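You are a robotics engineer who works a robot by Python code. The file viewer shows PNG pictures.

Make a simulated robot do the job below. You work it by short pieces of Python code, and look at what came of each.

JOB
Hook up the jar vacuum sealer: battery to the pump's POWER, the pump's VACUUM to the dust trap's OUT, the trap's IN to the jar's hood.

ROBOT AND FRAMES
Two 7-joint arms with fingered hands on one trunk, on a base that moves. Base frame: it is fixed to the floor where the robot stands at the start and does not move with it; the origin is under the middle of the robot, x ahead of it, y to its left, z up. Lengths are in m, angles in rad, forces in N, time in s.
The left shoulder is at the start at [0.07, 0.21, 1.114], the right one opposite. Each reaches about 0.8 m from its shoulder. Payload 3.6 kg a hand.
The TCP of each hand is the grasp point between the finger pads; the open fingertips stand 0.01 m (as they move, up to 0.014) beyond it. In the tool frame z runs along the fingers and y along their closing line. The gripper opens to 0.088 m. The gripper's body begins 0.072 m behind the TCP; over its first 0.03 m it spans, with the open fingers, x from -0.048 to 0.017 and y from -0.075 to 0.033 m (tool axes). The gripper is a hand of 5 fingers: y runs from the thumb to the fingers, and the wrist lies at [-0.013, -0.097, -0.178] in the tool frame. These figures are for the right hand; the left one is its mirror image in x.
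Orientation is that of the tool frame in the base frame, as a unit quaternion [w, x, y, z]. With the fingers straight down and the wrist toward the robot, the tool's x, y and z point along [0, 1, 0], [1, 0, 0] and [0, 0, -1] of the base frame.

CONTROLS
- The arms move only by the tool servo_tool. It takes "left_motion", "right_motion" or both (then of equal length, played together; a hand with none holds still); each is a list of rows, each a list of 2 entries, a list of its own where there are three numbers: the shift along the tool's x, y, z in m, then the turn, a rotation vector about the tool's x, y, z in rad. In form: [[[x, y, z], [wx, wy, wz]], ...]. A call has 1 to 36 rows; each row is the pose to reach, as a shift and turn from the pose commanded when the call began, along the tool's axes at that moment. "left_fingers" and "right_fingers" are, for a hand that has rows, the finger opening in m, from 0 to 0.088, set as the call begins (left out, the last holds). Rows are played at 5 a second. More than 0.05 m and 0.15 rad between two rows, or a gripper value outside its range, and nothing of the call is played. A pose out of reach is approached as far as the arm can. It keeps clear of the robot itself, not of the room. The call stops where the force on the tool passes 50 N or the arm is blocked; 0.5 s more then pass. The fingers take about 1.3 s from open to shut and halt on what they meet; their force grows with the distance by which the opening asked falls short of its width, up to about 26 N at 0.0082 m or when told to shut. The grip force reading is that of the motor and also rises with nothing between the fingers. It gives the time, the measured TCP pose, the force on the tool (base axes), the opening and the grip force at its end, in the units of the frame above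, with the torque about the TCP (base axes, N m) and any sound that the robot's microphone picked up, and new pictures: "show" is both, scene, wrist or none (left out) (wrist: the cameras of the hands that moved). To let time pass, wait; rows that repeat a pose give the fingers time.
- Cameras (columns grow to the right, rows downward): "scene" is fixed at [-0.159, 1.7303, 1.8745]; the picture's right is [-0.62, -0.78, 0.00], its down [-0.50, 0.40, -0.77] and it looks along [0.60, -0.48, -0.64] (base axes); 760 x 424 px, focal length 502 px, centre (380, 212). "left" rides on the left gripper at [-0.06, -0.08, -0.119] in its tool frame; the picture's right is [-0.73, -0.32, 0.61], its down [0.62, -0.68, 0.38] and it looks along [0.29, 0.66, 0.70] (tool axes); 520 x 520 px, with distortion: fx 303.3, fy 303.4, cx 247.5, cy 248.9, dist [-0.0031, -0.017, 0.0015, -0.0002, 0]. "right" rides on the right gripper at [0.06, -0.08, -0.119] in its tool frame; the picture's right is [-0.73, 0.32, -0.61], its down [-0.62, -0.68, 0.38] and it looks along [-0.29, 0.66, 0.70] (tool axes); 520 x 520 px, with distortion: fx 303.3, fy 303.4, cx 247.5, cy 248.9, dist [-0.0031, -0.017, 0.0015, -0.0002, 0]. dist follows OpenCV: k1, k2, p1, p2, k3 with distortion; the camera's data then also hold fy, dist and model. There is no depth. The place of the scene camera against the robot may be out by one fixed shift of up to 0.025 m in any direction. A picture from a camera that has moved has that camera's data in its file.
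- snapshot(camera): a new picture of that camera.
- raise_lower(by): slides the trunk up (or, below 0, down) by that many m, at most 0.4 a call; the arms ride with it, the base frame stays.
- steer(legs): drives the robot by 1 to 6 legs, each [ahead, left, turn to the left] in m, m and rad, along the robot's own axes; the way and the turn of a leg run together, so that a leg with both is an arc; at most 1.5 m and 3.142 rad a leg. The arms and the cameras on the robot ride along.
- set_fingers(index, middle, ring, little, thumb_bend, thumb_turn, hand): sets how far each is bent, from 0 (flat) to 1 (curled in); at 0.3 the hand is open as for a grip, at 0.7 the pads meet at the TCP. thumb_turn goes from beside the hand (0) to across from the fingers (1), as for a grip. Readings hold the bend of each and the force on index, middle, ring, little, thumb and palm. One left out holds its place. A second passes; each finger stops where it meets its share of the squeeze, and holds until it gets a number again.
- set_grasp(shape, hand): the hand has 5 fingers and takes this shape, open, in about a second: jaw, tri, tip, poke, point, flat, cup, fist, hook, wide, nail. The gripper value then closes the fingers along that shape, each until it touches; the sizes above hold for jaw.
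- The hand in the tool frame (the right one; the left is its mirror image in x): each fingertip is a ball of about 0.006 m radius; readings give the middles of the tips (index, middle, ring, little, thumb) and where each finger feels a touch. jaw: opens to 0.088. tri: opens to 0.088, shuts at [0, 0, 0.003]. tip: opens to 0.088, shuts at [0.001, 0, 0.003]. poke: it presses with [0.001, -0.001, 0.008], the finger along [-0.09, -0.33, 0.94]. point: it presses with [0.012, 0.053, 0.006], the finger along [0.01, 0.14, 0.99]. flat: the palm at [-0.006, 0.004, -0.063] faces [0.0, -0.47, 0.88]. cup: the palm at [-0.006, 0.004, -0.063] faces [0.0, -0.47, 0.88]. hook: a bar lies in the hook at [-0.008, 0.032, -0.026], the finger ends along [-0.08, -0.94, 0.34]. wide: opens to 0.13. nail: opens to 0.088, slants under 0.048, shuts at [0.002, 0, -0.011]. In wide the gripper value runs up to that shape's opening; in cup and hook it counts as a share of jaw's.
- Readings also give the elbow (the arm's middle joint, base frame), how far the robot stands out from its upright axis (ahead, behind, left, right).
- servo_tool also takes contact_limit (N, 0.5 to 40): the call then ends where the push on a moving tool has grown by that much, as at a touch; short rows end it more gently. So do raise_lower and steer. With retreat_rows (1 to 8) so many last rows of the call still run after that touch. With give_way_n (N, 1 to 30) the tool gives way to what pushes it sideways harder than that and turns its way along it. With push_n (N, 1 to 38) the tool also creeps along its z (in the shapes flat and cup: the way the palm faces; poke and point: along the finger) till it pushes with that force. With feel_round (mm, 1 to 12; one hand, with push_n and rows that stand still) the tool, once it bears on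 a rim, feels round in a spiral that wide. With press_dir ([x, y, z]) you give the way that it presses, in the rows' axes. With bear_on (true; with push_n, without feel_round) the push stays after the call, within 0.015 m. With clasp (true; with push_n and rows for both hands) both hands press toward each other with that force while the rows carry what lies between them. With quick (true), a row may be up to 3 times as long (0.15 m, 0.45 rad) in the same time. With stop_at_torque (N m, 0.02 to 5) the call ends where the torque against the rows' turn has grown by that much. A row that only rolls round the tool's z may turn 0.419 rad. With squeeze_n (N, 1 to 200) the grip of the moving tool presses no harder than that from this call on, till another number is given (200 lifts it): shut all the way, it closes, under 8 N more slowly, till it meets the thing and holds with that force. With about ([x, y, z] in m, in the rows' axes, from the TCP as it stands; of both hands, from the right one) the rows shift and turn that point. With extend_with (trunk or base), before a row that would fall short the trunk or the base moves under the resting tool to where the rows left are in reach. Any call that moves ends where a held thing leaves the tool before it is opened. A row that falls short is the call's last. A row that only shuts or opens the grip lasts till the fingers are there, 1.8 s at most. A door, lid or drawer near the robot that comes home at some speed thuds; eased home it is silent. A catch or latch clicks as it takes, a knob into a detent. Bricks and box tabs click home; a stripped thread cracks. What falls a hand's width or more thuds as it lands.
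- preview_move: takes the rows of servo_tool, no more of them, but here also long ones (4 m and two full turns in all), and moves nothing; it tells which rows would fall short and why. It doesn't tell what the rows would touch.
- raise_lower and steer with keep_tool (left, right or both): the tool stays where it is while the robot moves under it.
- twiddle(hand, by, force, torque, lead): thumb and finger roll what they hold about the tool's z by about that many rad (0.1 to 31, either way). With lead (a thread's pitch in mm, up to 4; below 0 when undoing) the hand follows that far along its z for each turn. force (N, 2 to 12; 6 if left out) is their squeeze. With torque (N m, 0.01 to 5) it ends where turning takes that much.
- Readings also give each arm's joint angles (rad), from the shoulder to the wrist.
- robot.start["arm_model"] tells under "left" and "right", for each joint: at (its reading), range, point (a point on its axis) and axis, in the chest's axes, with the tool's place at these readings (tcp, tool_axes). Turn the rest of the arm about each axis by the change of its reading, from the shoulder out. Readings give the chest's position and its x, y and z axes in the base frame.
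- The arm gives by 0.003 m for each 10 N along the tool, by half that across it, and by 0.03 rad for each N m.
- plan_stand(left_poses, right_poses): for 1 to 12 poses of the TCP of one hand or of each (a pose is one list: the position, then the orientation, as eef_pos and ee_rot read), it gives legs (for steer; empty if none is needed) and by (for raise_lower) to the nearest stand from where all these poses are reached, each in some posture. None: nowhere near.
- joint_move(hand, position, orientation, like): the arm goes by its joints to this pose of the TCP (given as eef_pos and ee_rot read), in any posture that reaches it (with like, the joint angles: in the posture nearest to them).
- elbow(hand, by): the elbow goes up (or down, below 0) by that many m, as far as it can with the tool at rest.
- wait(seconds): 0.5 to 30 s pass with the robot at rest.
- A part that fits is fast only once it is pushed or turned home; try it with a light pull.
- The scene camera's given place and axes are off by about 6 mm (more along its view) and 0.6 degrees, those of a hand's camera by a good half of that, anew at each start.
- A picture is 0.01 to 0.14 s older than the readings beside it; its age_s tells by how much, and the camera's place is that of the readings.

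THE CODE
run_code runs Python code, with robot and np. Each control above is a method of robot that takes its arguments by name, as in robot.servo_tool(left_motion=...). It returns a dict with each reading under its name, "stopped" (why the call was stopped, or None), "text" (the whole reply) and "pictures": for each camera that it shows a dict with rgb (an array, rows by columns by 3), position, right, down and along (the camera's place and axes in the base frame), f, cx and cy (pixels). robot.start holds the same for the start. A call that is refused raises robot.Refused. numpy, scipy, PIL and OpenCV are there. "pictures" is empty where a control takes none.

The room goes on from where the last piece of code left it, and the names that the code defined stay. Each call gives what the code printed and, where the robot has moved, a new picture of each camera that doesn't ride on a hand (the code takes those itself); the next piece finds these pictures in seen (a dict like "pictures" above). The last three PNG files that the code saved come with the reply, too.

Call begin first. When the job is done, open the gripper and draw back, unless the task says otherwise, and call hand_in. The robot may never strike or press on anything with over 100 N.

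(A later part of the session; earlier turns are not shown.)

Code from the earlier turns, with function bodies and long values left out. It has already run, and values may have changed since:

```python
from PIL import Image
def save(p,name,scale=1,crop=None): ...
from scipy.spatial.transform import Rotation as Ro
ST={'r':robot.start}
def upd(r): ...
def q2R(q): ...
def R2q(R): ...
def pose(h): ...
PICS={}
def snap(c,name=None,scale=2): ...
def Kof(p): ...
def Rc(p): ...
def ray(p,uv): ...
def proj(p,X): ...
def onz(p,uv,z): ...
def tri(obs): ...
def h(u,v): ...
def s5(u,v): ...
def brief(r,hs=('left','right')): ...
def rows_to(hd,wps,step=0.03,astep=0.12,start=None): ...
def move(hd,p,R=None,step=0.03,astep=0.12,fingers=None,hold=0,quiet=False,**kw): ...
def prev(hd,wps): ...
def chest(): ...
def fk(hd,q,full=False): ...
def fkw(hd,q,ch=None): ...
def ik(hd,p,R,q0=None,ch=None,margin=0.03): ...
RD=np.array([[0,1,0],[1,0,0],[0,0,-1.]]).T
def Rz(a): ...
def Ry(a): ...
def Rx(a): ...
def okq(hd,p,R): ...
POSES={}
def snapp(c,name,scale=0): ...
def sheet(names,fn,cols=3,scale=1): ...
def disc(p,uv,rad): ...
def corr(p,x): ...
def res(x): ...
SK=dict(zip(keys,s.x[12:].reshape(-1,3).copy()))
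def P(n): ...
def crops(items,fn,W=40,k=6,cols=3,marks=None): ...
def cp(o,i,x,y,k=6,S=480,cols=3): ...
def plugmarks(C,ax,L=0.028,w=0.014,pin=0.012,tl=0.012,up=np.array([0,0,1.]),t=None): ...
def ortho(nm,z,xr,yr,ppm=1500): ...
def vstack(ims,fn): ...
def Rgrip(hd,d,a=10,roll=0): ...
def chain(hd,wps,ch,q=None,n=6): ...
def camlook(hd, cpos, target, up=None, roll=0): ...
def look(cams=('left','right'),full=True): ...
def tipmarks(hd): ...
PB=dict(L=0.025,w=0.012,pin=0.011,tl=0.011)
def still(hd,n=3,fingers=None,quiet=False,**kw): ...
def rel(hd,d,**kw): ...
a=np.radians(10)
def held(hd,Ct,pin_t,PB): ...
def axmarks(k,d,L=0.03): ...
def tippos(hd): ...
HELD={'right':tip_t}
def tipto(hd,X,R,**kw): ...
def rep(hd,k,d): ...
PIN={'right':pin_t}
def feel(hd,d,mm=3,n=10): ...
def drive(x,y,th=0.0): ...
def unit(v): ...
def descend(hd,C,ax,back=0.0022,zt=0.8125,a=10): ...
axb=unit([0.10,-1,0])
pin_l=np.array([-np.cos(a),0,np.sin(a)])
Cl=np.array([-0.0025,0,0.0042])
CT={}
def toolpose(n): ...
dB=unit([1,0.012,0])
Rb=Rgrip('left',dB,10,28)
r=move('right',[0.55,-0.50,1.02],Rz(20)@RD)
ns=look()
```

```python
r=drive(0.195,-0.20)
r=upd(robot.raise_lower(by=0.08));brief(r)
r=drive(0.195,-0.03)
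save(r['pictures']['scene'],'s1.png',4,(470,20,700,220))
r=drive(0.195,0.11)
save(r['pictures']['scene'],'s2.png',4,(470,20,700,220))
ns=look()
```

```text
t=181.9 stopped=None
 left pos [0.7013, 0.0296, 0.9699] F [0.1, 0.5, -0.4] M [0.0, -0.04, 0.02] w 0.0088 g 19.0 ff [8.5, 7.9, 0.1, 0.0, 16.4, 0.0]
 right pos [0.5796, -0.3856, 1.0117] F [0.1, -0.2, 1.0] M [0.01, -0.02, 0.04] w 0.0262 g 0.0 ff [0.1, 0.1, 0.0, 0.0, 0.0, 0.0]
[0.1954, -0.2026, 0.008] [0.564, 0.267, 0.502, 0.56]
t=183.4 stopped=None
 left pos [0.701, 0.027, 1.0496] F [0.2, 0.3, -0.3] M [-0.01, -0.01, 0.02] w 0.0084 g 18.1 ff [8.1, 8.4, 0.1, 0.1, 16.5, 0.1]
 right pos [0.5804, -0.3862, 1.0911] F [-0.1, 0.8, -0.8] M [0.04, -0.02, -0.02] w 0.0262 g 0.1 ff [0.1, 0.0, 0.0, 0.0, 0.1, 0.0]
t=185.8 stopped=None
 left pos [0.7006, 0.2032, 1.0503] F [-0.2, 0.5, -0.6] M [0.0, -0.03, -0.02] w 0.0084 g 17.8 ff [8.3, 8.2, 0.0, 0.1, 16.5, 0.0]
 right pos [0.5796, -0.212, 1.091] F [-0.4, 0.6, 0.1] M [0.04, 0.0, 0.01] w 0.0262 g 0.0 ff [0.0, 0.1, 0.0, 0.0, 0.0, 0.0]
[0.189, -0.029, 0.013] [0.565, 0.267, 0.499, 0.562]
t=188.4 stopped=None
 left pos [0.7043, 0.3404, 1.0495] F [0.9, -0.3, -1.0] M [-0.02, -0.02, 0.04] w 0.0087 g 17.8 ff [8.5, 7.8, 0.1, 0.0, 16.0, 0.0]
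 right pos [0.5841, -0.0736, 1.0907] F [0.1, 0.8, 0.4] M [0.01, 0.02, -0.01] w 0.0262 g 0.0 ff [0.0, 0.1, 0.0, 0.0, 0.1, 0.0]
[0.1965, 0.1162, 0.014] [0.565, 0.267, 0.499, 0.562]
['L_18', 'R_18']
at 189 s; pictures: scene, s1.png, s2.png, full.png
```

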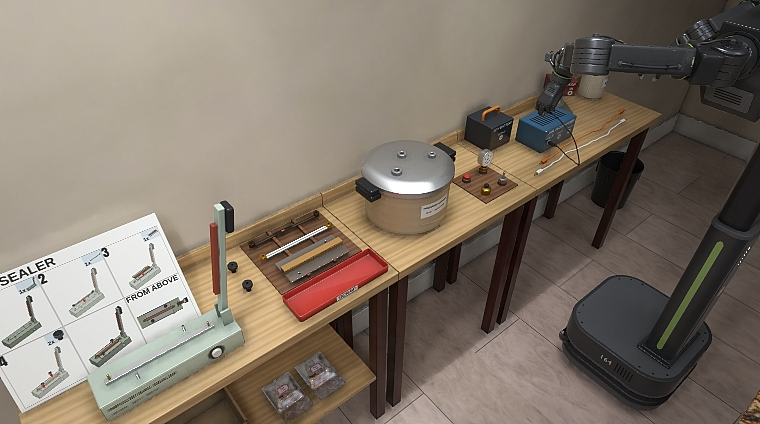

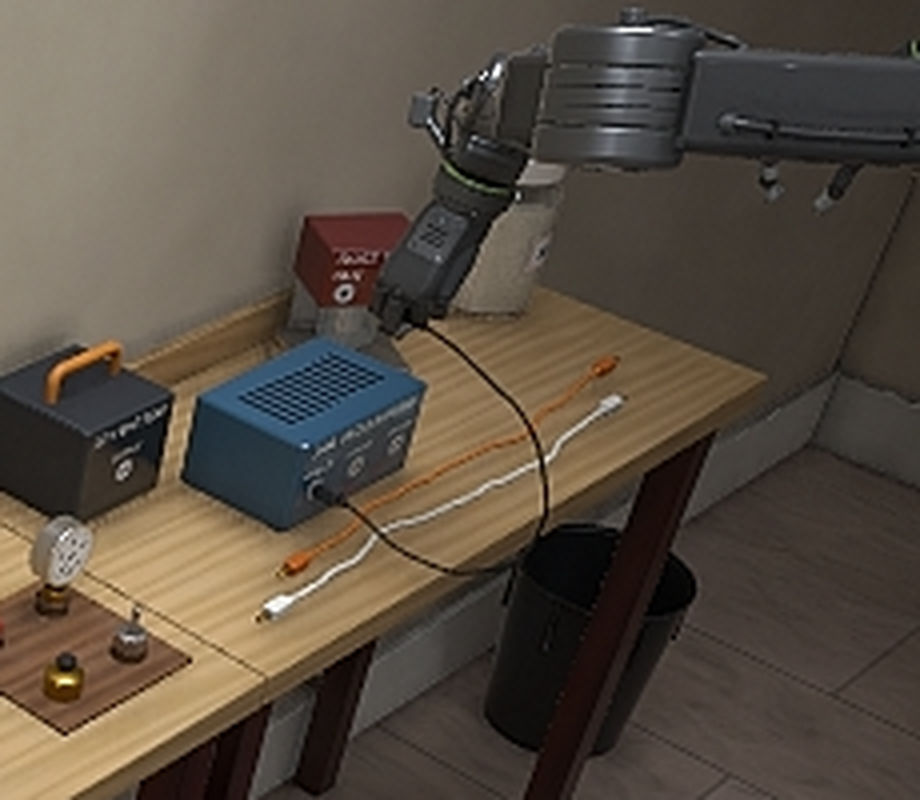

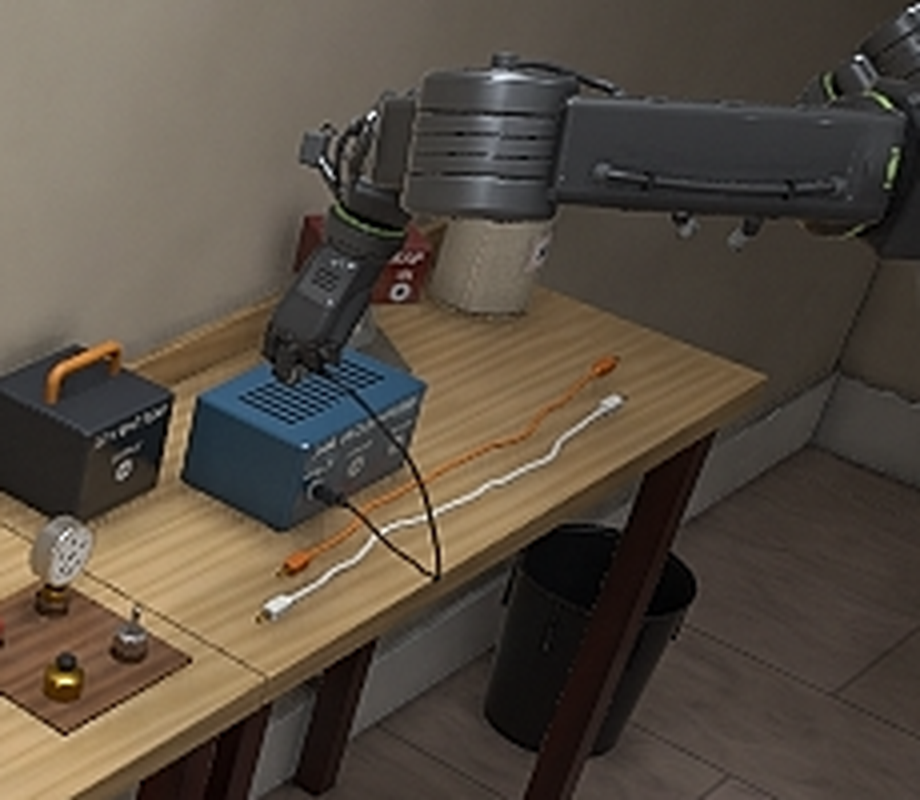

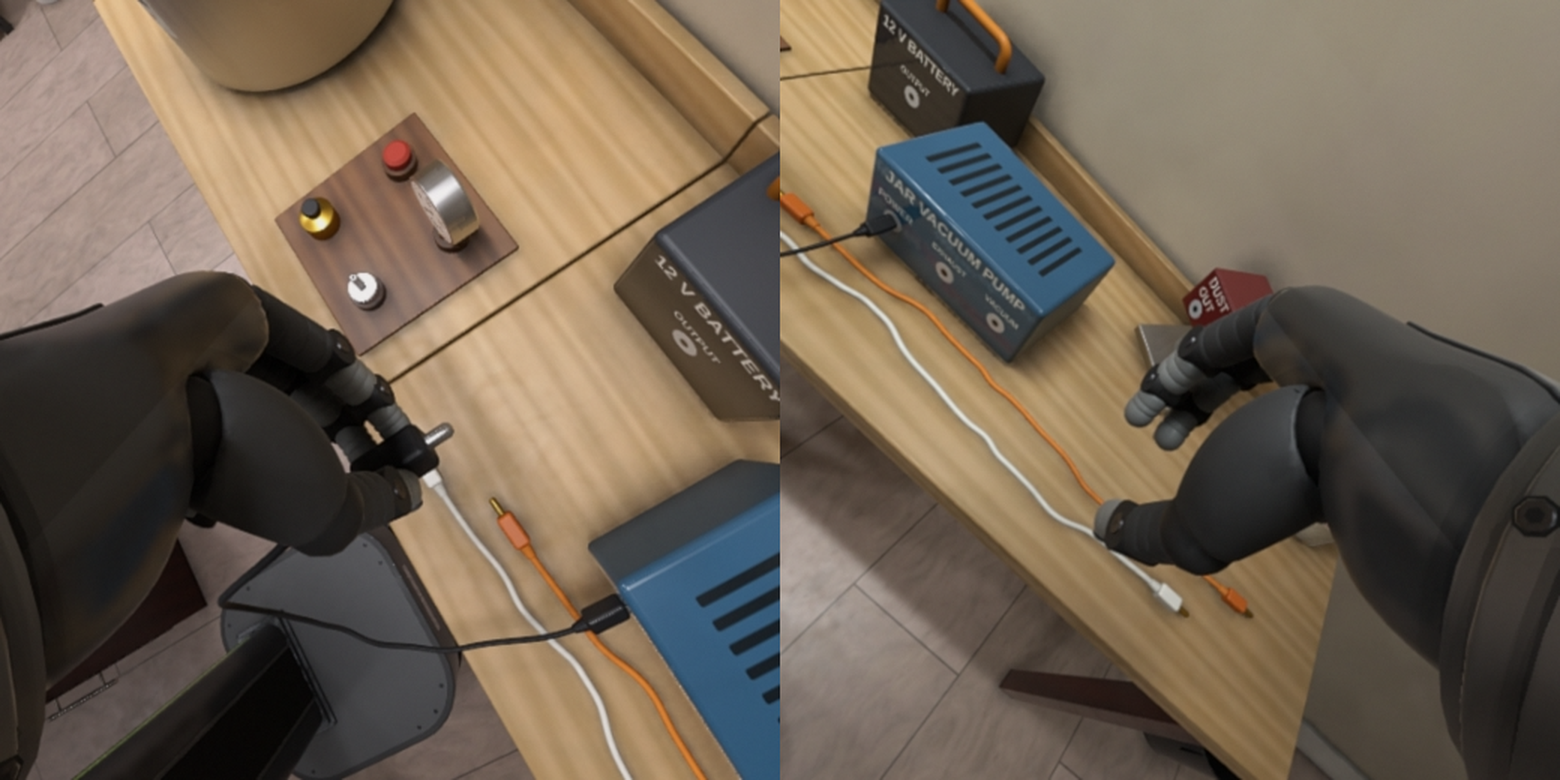

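```python
r=drive(0.285,0.11)
r=upd(robot.raise_lower(by=-0.08));brief(r)
Cl=np.array([-0.003,-0.001,0.005]);PIN['left']=pin_l;HELD['left']=Cl+pin_l*0.0235
tipto('left',SK['bat']-dB*0.045+[0,0,0.002],Rb,step=0.02,hold=1);print(ST['r']['left_joint angles'])
for cpos in ([0.66,0.13,1.03],[0.64,0.16,1.02],[0.70,0.08,1.05]):
    pr,Rr=camlook('right',np.array(cpos),[0.85,0.32,0.85]);print(pr,okq('right',pr,Rr));print(fkw('right',ik('right',pr,Rr)[0])[2][3:])
    print(prev('right',[(pr,Rr)]))
print(fkw('left',ST['r']['left_joint angles'])[2][3:])
```

```text
t=191.0 stopped=None
 left pos [0.7891, 0.3357, 1.0523] F [-0.3, -0.3, -0.9] M [-0.02, 0.02, 0.0] w 0.0087 g 18.7 ff [8.4, 7.7, 0.0, 0.0, 16.1, 0.0]
 right pos [0.6712, -0.0779, 1.0935] F [-0.1, 0.4, 0.0] M [0.03, 0.01, -0.04] w 0.0262 g 0.1 ff [0.0, 0.0, 0.0, 0.0, 0.0, 0.0]
[0.2844, 0.1064, 0.019] [0.563, 0.267, 0.5, 0.562]
t=192.6 stopped=None
 left pos [0.7918, 0.3354, 0.9699] F [0.7, -0.3, -0.1] M [0.0, -0.01, -0.01] w 0.0087 g 18.1 ff [8.6, 7.7, 0.0, 0.1, 16.1, 0.1]
 right pos [0.6741, -0.0782, 1.0133] F [-1.0, -0.1, 0.3] M [-0.03, -0.02, -0.03] w 0.0262 g 0.1 ff [0.0, 0.1, 0.1, 0.0, 0.0, 0.0]
t=194.4 stopped=None
 left pos [0.8067, 0.3219, 0.8563] F [0.9, -0.3, -0.6] M [0.03, 0.0, 0.02] w 0.0087 g 18.3 ff [8.6, 7.6, 0.0, 0.0, 16.1, 0.0]
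[1.389, 0.686, -2.032, 1.567, 1.164, -1.063, 2.751]
[0.7566 0.1488 0.9097] (array([ 0.74,  0.53, -1.32,  1.85, -2.83,  0.85, -1.9 ]), np.float64(0.0), np.float64(0.0))
[[ 0.5538 -0.2297  1.077 ]
 [ 0.6044 -0.1487  1.057 ]
 [ 0.6679  0.0388  1.0552]
 [ 0.6995  0.066   1.0195]]
every row is in reach
right fingertips at the last pose, as now bent (base frame): [[0.77, 0.163, 0.91], [0.777, 0.149, 0.904], [0.756, 0.111, 0.942], [0.758, 0.1, 0.944], [0.735, 0.143, 0.903]]
[0.7453 0.1649 0.9058] (array([ 1.25,  0.4 , -1.91,  1.84, -2.83,  0.93, -1.32]), np.float64(0.0068), np.float64(0.102))
[[ 0.6343 -0.1931  1.1773]
 [ 0.6598 -0.1091  1.1348]
 [ 0.6576  0.0774  1.0683]
 [ 0.69    0.0988  1.0294]]
right hand would fall short: row 2, 3 (row 2: joint 5 at its end (1 is at the shoulder); short by 0.018 m and 0.017 rad; another posture of the arm reaches the last pose; with extend_with the robot looks for a place from which the rows are in reach)
right fingertips at the last pose, as now bent (base frame): [[0.76, 0.178, 0.907], [0.766, 0.163, 0.902], [0.74, 0.128, 0.94], [0.741, 0.118, 0.943], [0.724, 0.161, 0.898]]
[0.7773 0.1186 0.9208] (array([ 1.31,  0.6 , -1.91,  1.73, -2.49,  0.39, -1.7 ]), np.float64(0.0), np.float64(0.0))
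[[ 0.6164 -0.2496  1.1985]
 [ 0.6674 -0.1814  1.1509]
 [ 0.7225 -0.0106  1.0672]
 [ 0.7455  0.0226  1.0301]]
every row is in reach
right fingertips at the last pose, as now bent (base frame): [[0.789, 0.135, 0.92], [0.796, 0.122, 0.913], [0.786, 0.079, 0.95], [0.79, 0.069, 0.951], [0.756, 0.111, 0.916]]
[[0.5938 0.4965 1.2192]
 [0.6616 0.4519 1.1649]
 [0.7592 0.317  1.0578]
 [0.7669 0.326  1.004 ]]
at 194 s; pictures: scene
```

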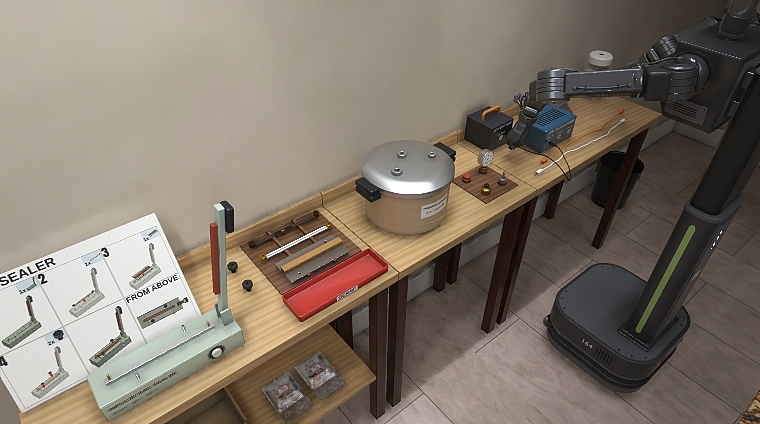

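```python
pr,Rr=camlook('right',np.array([0.72,0.11,1.085]),[0.85,0.32,0.85]);print(pr,okq('right',pr,Rr));print(prev('right',[(pr,Rr)]))
assert pr[2]>0.945
r=move('right',pr,Rr,hold=1)
tipto('left',SK['bat']-dB*0.02,Rb,step=0.01,hold=2);rep('left','bat',dB)
ns=look()
def heldp(n,Ct,pin,PB):
    p,R=toolpose(n);return plugmarks(p+R@Ct,R@pin,up=-R[:,2],**PB)
crops([(n,SK['bat']-dB*0.025) for n in ns],'c.png',W=50,k=7,cols=2,marks=heldp(ns[0],Cl,pin_l,PB)+axmarks('bat',dB))
```

```text
[0.7838 0.1327 0.9451] (array([ 1.41,  0.52, -1.9 ,  1.7 , -2.13,  0.56, -1.88]), np.float64(0.0), np.float64(0.0))
every row is in reach
right fingertips at the last pose, as now bent (base frame): [[0.796, 0.148, 0.942], [0.802, 0.135, 0.935], [0.795, 0.096, 0.977], [0.798, 0.086, 0.979], [0.762, 0.125, 0.943]]
t=197.0 stopped=None
 right pos [0.7847, 0.1316, 0.9431] F [0.5, 0.8, 0.2] M [-0.01, 0.04, -0.01] w 0.0262 g 0.0 ff [0.0, 0.0, 0.1, 0.0, 0.0, 0.0]
t=198.2 stopped=None
 left pos [0.8291, 0.3232, 0.8555] F [-0.2, 0.1, 0.5] M [0.03, -0.02, 0.01] w 0.0086 g 18.2 ff [9.3, 7.7, 0.1, 0.0, 17.1, 0.0]
  depth -0.0210 lateral [-0.      0.001   0.0009] axis [ 1.      0.0076 -0.0009] meanF [0.62, -0.21, -0.04]
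['L_19', 'R_19']
at 199 s; pictures: scene, full.png, c.png
```

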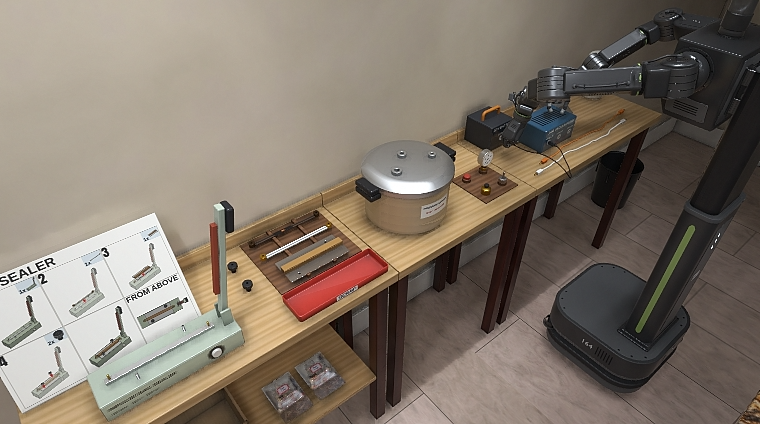

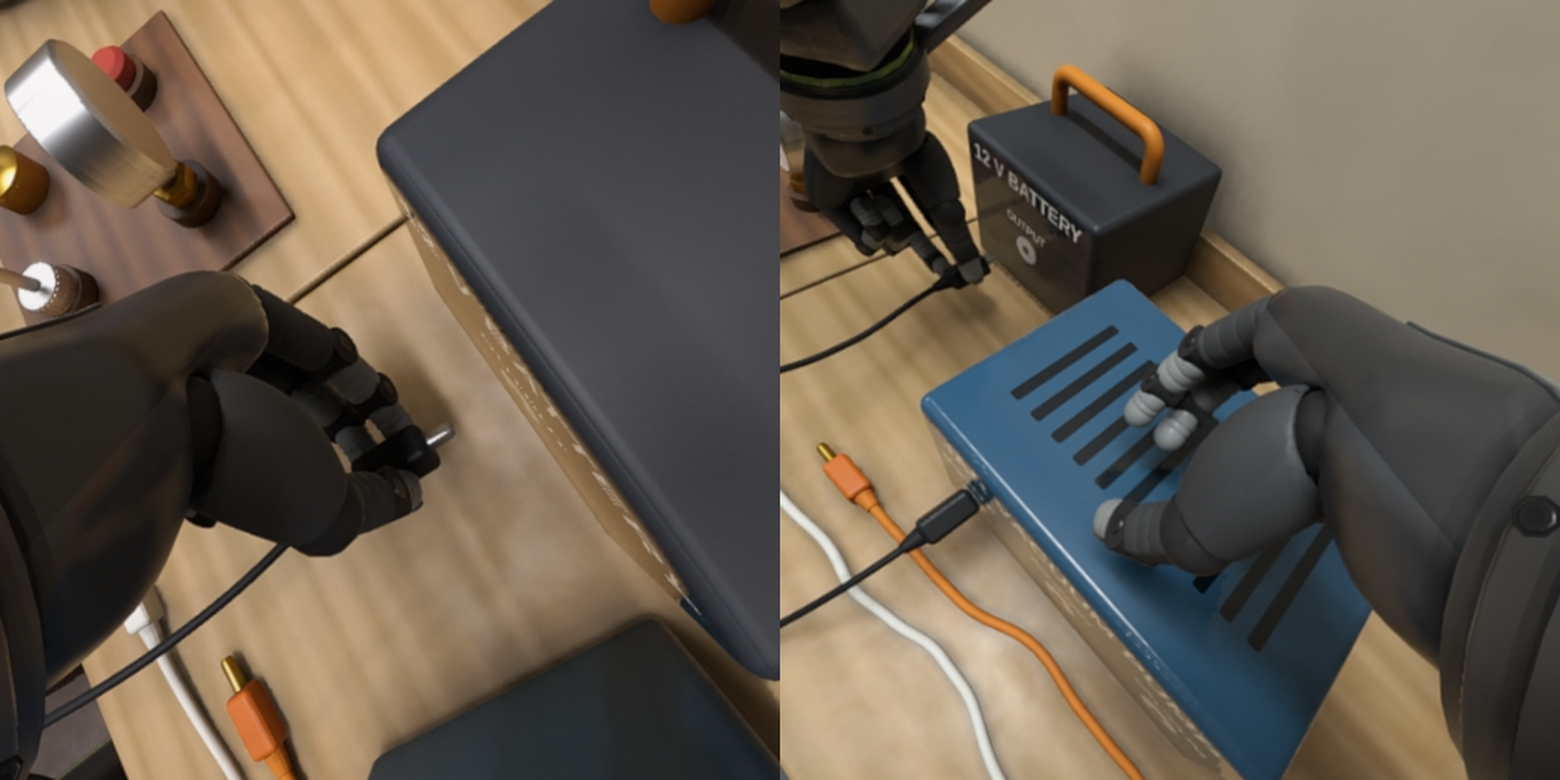

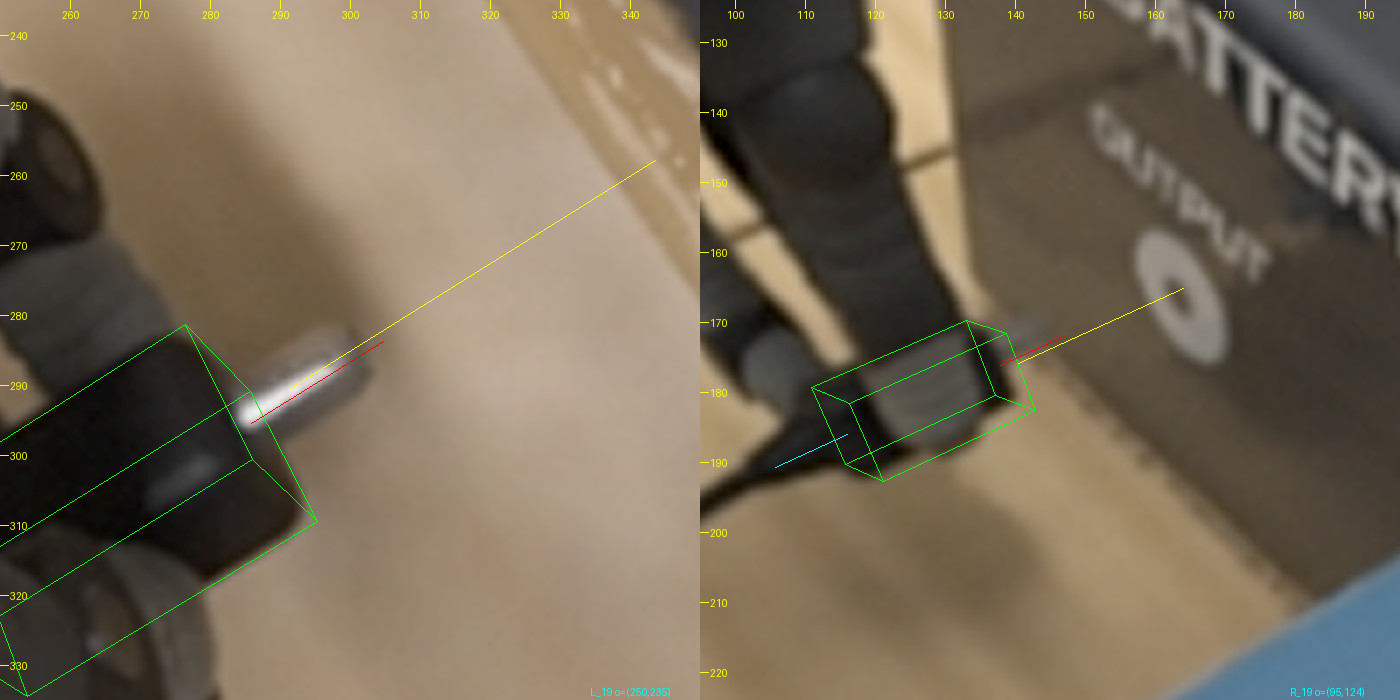

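```python
tipto('left',SK['bat']-dB*0.007+[0,0,-0.0015],Rb,step=0.004,hold=3);rep('left','bat',dB)
ns=look(full=False)
def crops2(n,X,fn,W=25,k=14,marks=None,gain=1.0):
    crops([(n,X)],'_a.png',W=W,k=k,cols=1);crops([(n,X)],'_b.png',W=W,k=k,cols=1,marks=marks)
    A_,B_=Image.open('_a.png'),Image.open('_b.png');im=Image.new('RGB',(A_.width*2,A_.height));im.paste(A_,(0,0));im.paste(B_,(A_.width,0))
    if gain!=1: im=Image.fromarray(np.clip(np.asarray(im)*gain,0,255).astype(np.uint8))
    import os;os.remove('_a.png');os.remove('_b.png');im.save(fn)
crops2(ns[1],SK['bat']-dB*0.012,'c.png',marks=heldp(ns[0],Cl,pin_l,PB)+axmarks('bat',dB),gain=1.5)
crops2(ns[0],SK['bat']-dB*0.012,'c2.png',W=35,k=10,marks=heldp(ns[0],Cl,pin_l,PB)+axmarks('bat',dB))
```

```text
t=200.8 stopped=None
 left pos [0.8434, 0.3212, 0.8537] F [-1.0, -0.3, -0.5] M [-0.01, -0.01, -0.01] w 0.0088 g 19.5 ff [10.2, 8.0, 0.0, 0.0, 18.1, 0.0]
  depth -0.0067 lateral [ 0.     -0.0009 -0.0011] axis [ 0.9999  0.0149 -0.007 ] meanF [-0.01, 0.28, 0.09]
['L_20', 'R_20']
at 202 s; pictures: scene, c.png, c2.png
```

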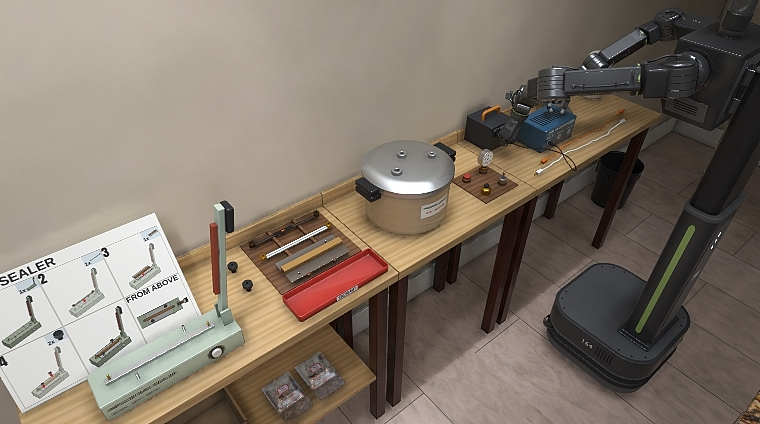

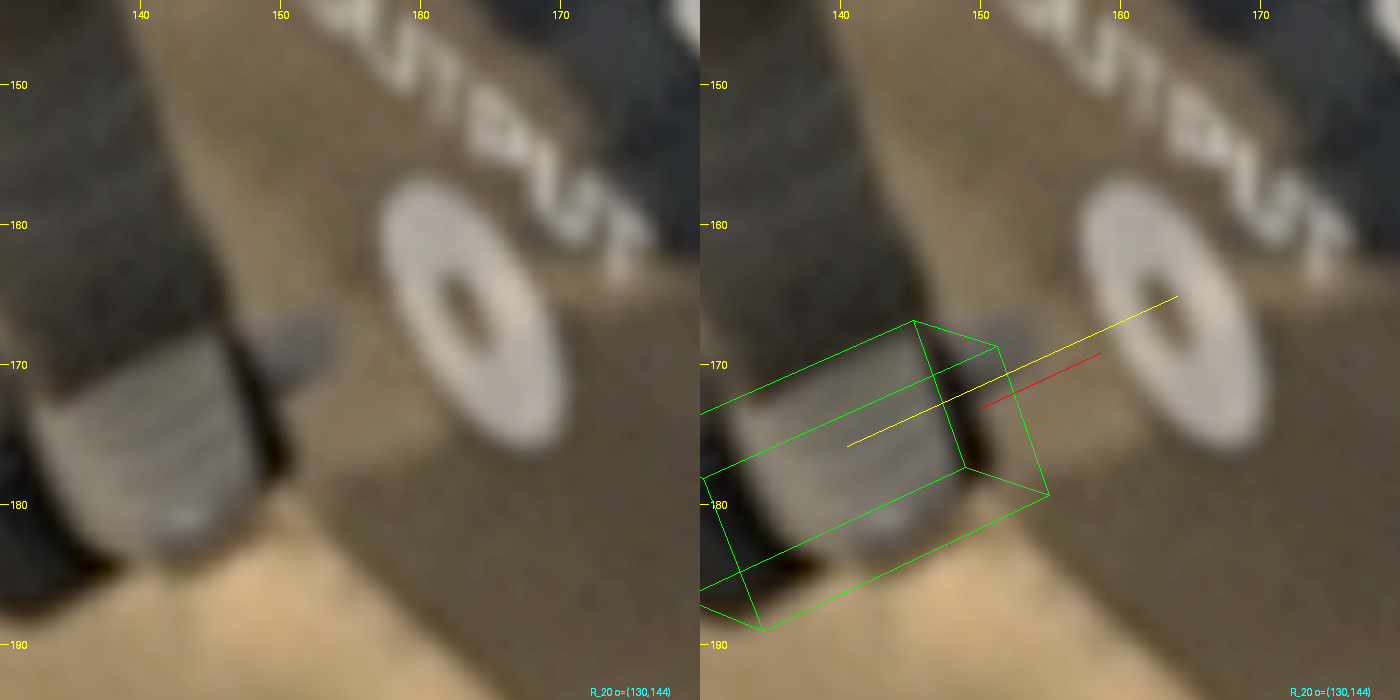

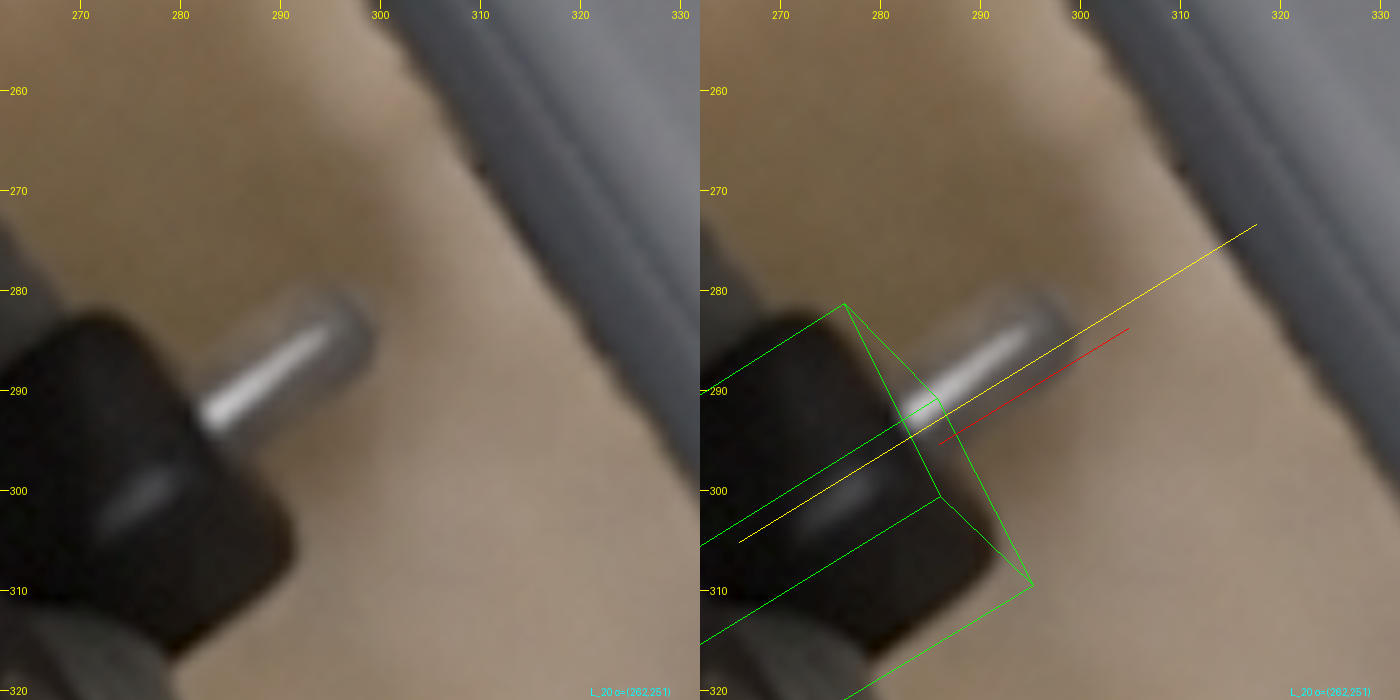

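```python
def tipoff(own,uvo,view,uvv,k,uvs,d):
    off=np.array(uvs)-proj(P(view),SK[k]) if uvs is not None else 0
    X,e=tri([(P(own),uvo),(P(view),np.array(uvv)-off)]);v=X-SK[k];dep=v@d
    p,R=toolpose(own)
    print('off',off,'res',e,'depth %.4f'%dep,'lat',v-dep*d,'tip in tool',R.T@(X-p));return dep,v-dep*d
dep,lat=tipoff(ns[0],(298.3,282.3),ns[1],(153.3,167.6),'bat',(163.6,166.3),dB)
r=rel('left',-lat+dB*(-dep-0.005),step=0.002,hold=3);rep('left','bat',dB)
ns=look(full=False)
crops2(ns[1],SK['bat']-dB*0.012,'c.png',marks=axmarks('bat',dB),gain=1.5)
crops2(ns[0],SK['bat']-dB*0.012,'c2.png',W=35,k=10,marks=axmarks('bat',dB))
```

```text
off [-0.514   1.1421] res [array([-2.1, -0.4]), array([1. , 0.2])] depth -0.0108 lat [-0.      0.0018  0.0018] tip in tool [-0.0241  0.0001  0.0047]
t=204.5 stopped=None
 left pos [0.8489, 0.3213, 0.852] F [0.0, 0.4, -0.3] M [0.02, -0.01, -0.01] w 0.0088 g 18.7 ff [8.3, 8.2, 0.0, 0.0, 16.3, 0.1]
  depth -0.0012 lateral [ 0.     -0.0009 -0.0028] axis [ 0.9999  0.0149 -0.007 ] meanF [0.04, -0.09, -0.29]
['L_21', 'R_21']
at 205 s; pictures: scene, c.png, c2.png
```

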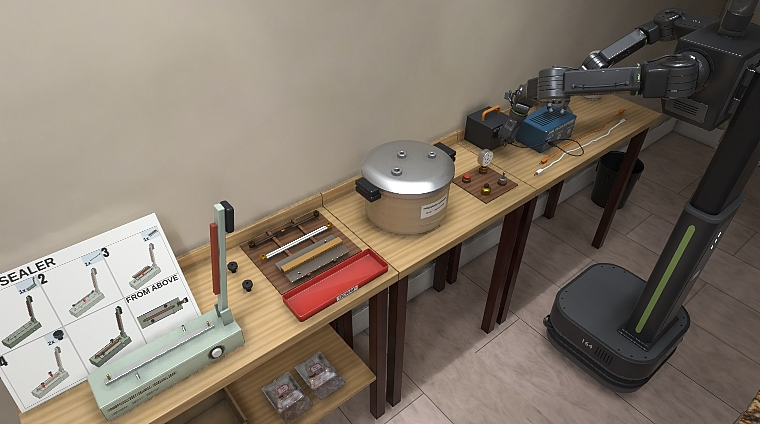

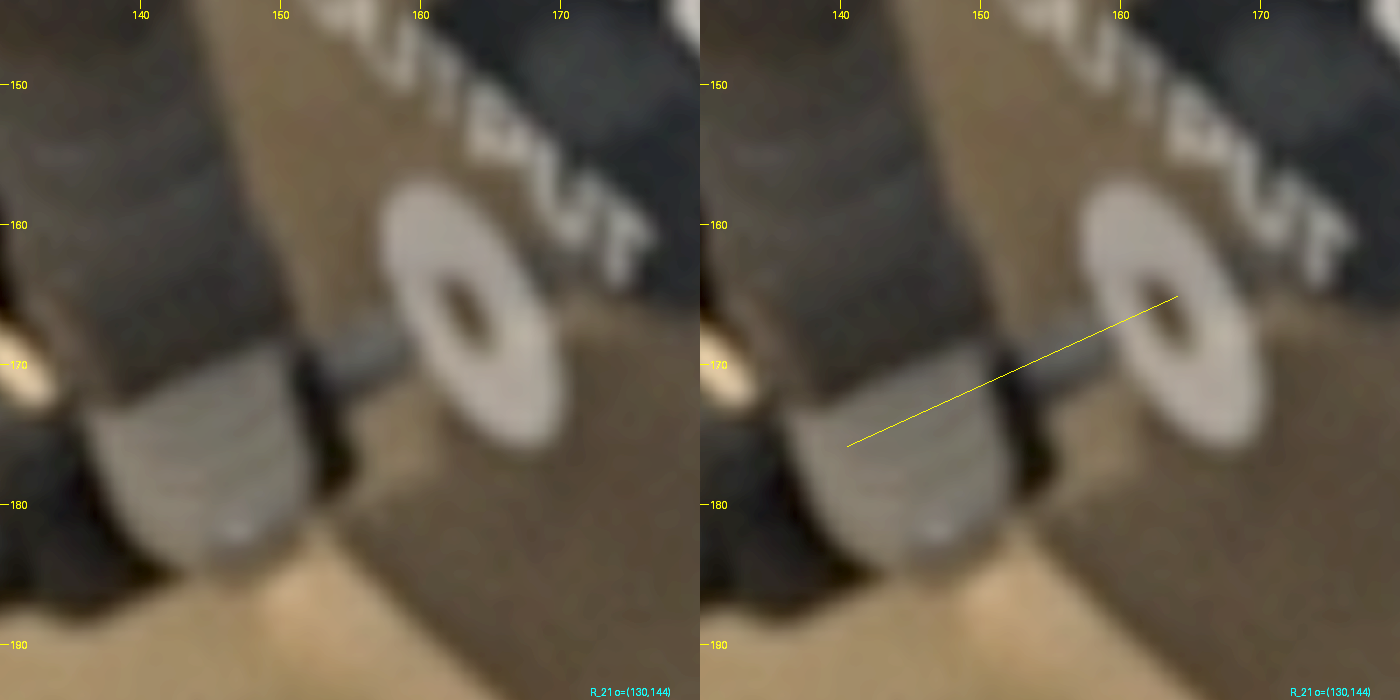

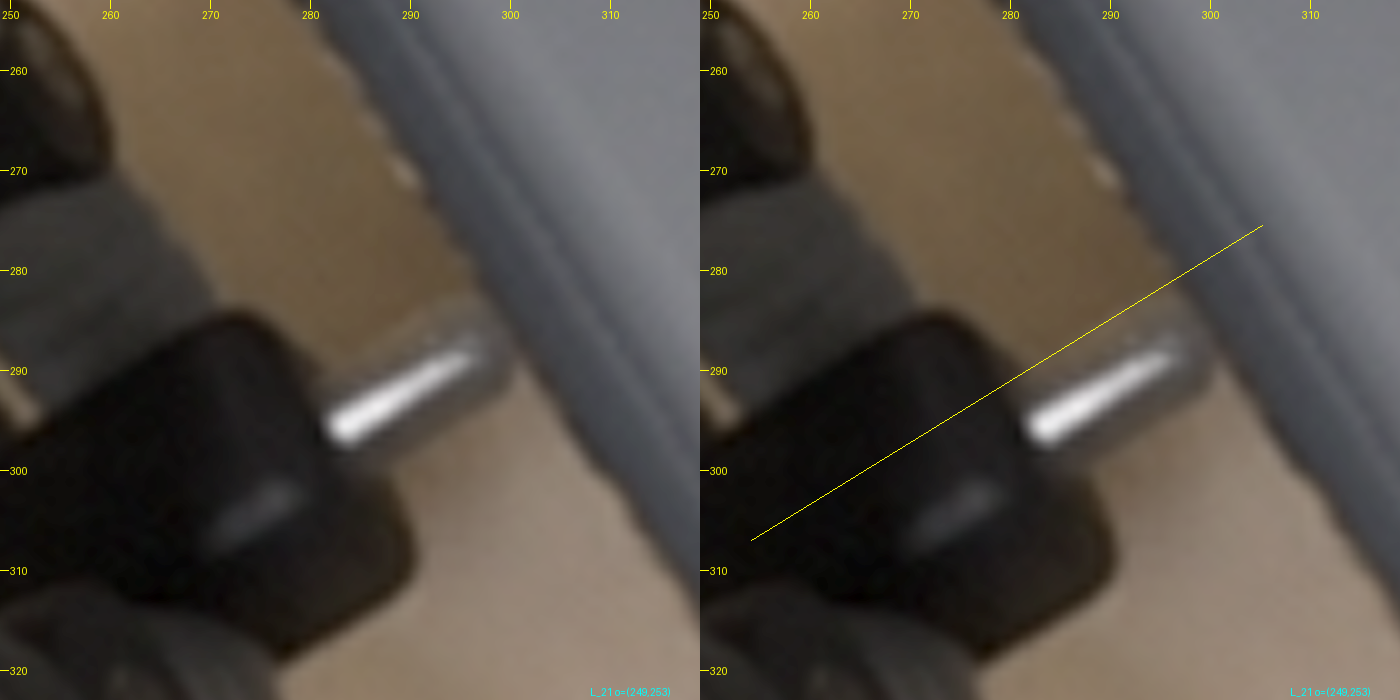

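```python
r=rel('left',dB*0.002+[0,0.0006,-0.0005],step=0.001,hold=1);rep('left','bat',dB)
r=feel('left',dB,3,9);rep('left','bat',dB)
ns=look()
crops2(ns[1],SK['bat']-dB*0.012,'c.png',marks=axmarks('bat',dB),gain=1.5)
```

```text
t=206.1 stopped=None
 left pos [0.85, 0.3231, 0.8525] F [-0.3, -0.1, 0.6] M [-0.01, -0.02, 0.0] w 0.0085 g 17.4 ff [8.5, 7.8, 0.0, 0.0, 16.4, 0.1]
  depth -0.0001 lateral [-0.      0.0009 -0.0023] axis [ 0.9998  0.0168 -0.0075] meanF None
t=224.2 stopped=None
 left pos [0.8602, 0.3224, 0.855] F [-7.3, -2.4, -0.2] M [-0.04, 0.05, -0.1] w 0.0089 g 18.8 ff [6.4, 9.8, 0.1, 0.0, 17.8, 0.0]
['time_s: 224.2', "left joints allow a turn about the tool's z of: [2.967, -0.873]", 'the left tool went since the first touch: [0.0033, 0.0005, 0.0013]']
  depth 0.0100 lateral [ 0.     -0.0002 -0.0002] axis [ 0.9998  0.0057 -0.0192] meanF [-5.12, -0.88, 0.39]
['L_22', 'R_22']
at 225 s; pictures: scene, full.png, c.png
```

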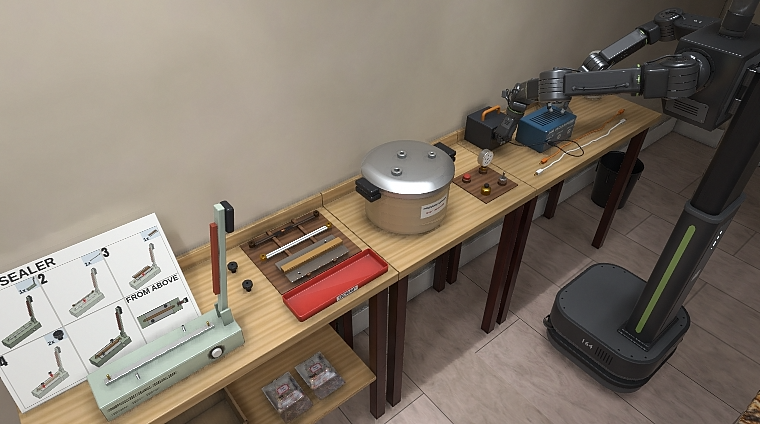

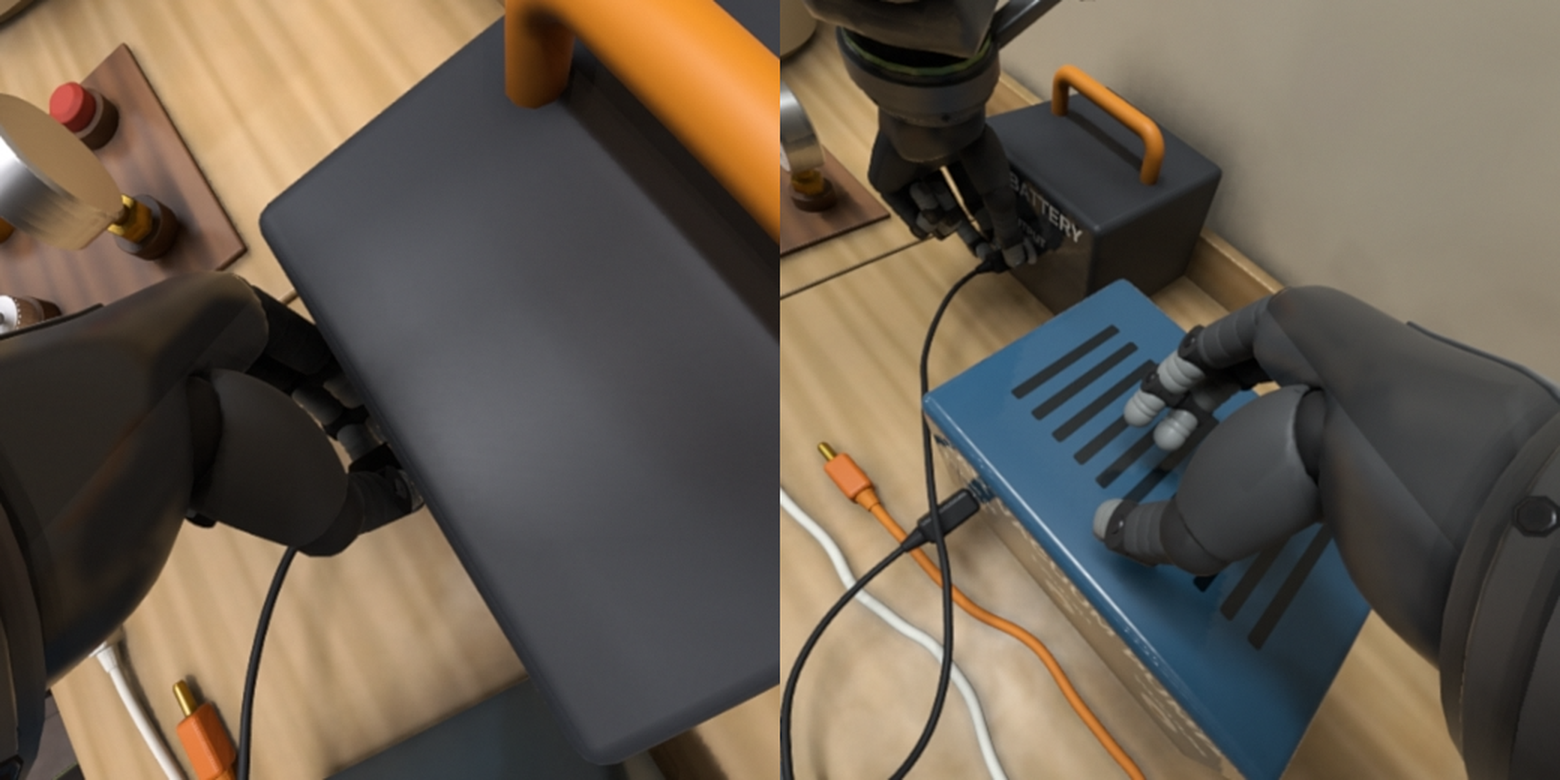

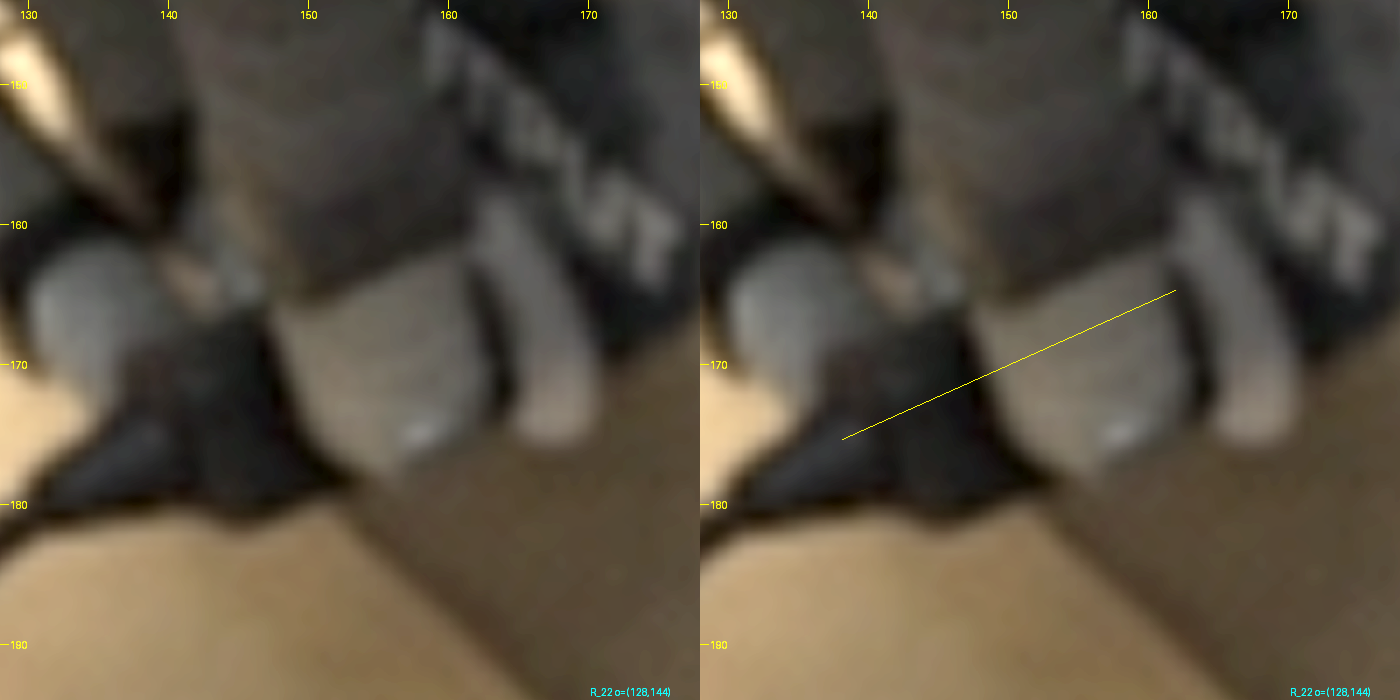

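```python
def pushin(hd,k,d,fmax=14,maxd=0.008,st=0.001):
    for i in range(int(maxd/st)):
        r=rel(hd,d*st,hold=2,quiet=True);F=np.array(r[hd+'_mean force']);e=tippos(hd)-SK[k]
        print('depth %.4f'%(e@d),'lat',e-(e@d)*d,'F',F,'M',r[hd+'_moment'],r.get('heard'),r['stopped'],r[hd+'_finger forces'])
        if r.get('heard') or -F@d>fmax or r['stopped']: break
    return r
r=pushin('left','bat',dB,13,0.008)
ns=look()
crops2(ns[1],SK['bat']-dB*0.012,'c.png',marks=axmarks('bat',dB),gain=1.5)
```

```text
depth 0.0103 lat [-0.      0.0002 -0.0012] F [-7.69 -1.58  0.  ] M [-0.03, 0.03, -0.06] None None [6.8, 9.9, 0.1, 0.0, 18.0, 0.0]
depth 0.0119 lat [ 0.     -0.0009 -0.0013] F [-8.28 -1.69  0.03] M [-0.03, 0.01, -0.02] snap None [6.5, 9.5, 0.1, 0.1, 17.4, 0.1]
['L_23', 'R_23']
at 227 s; pictures: scene, full.png, c.png
```

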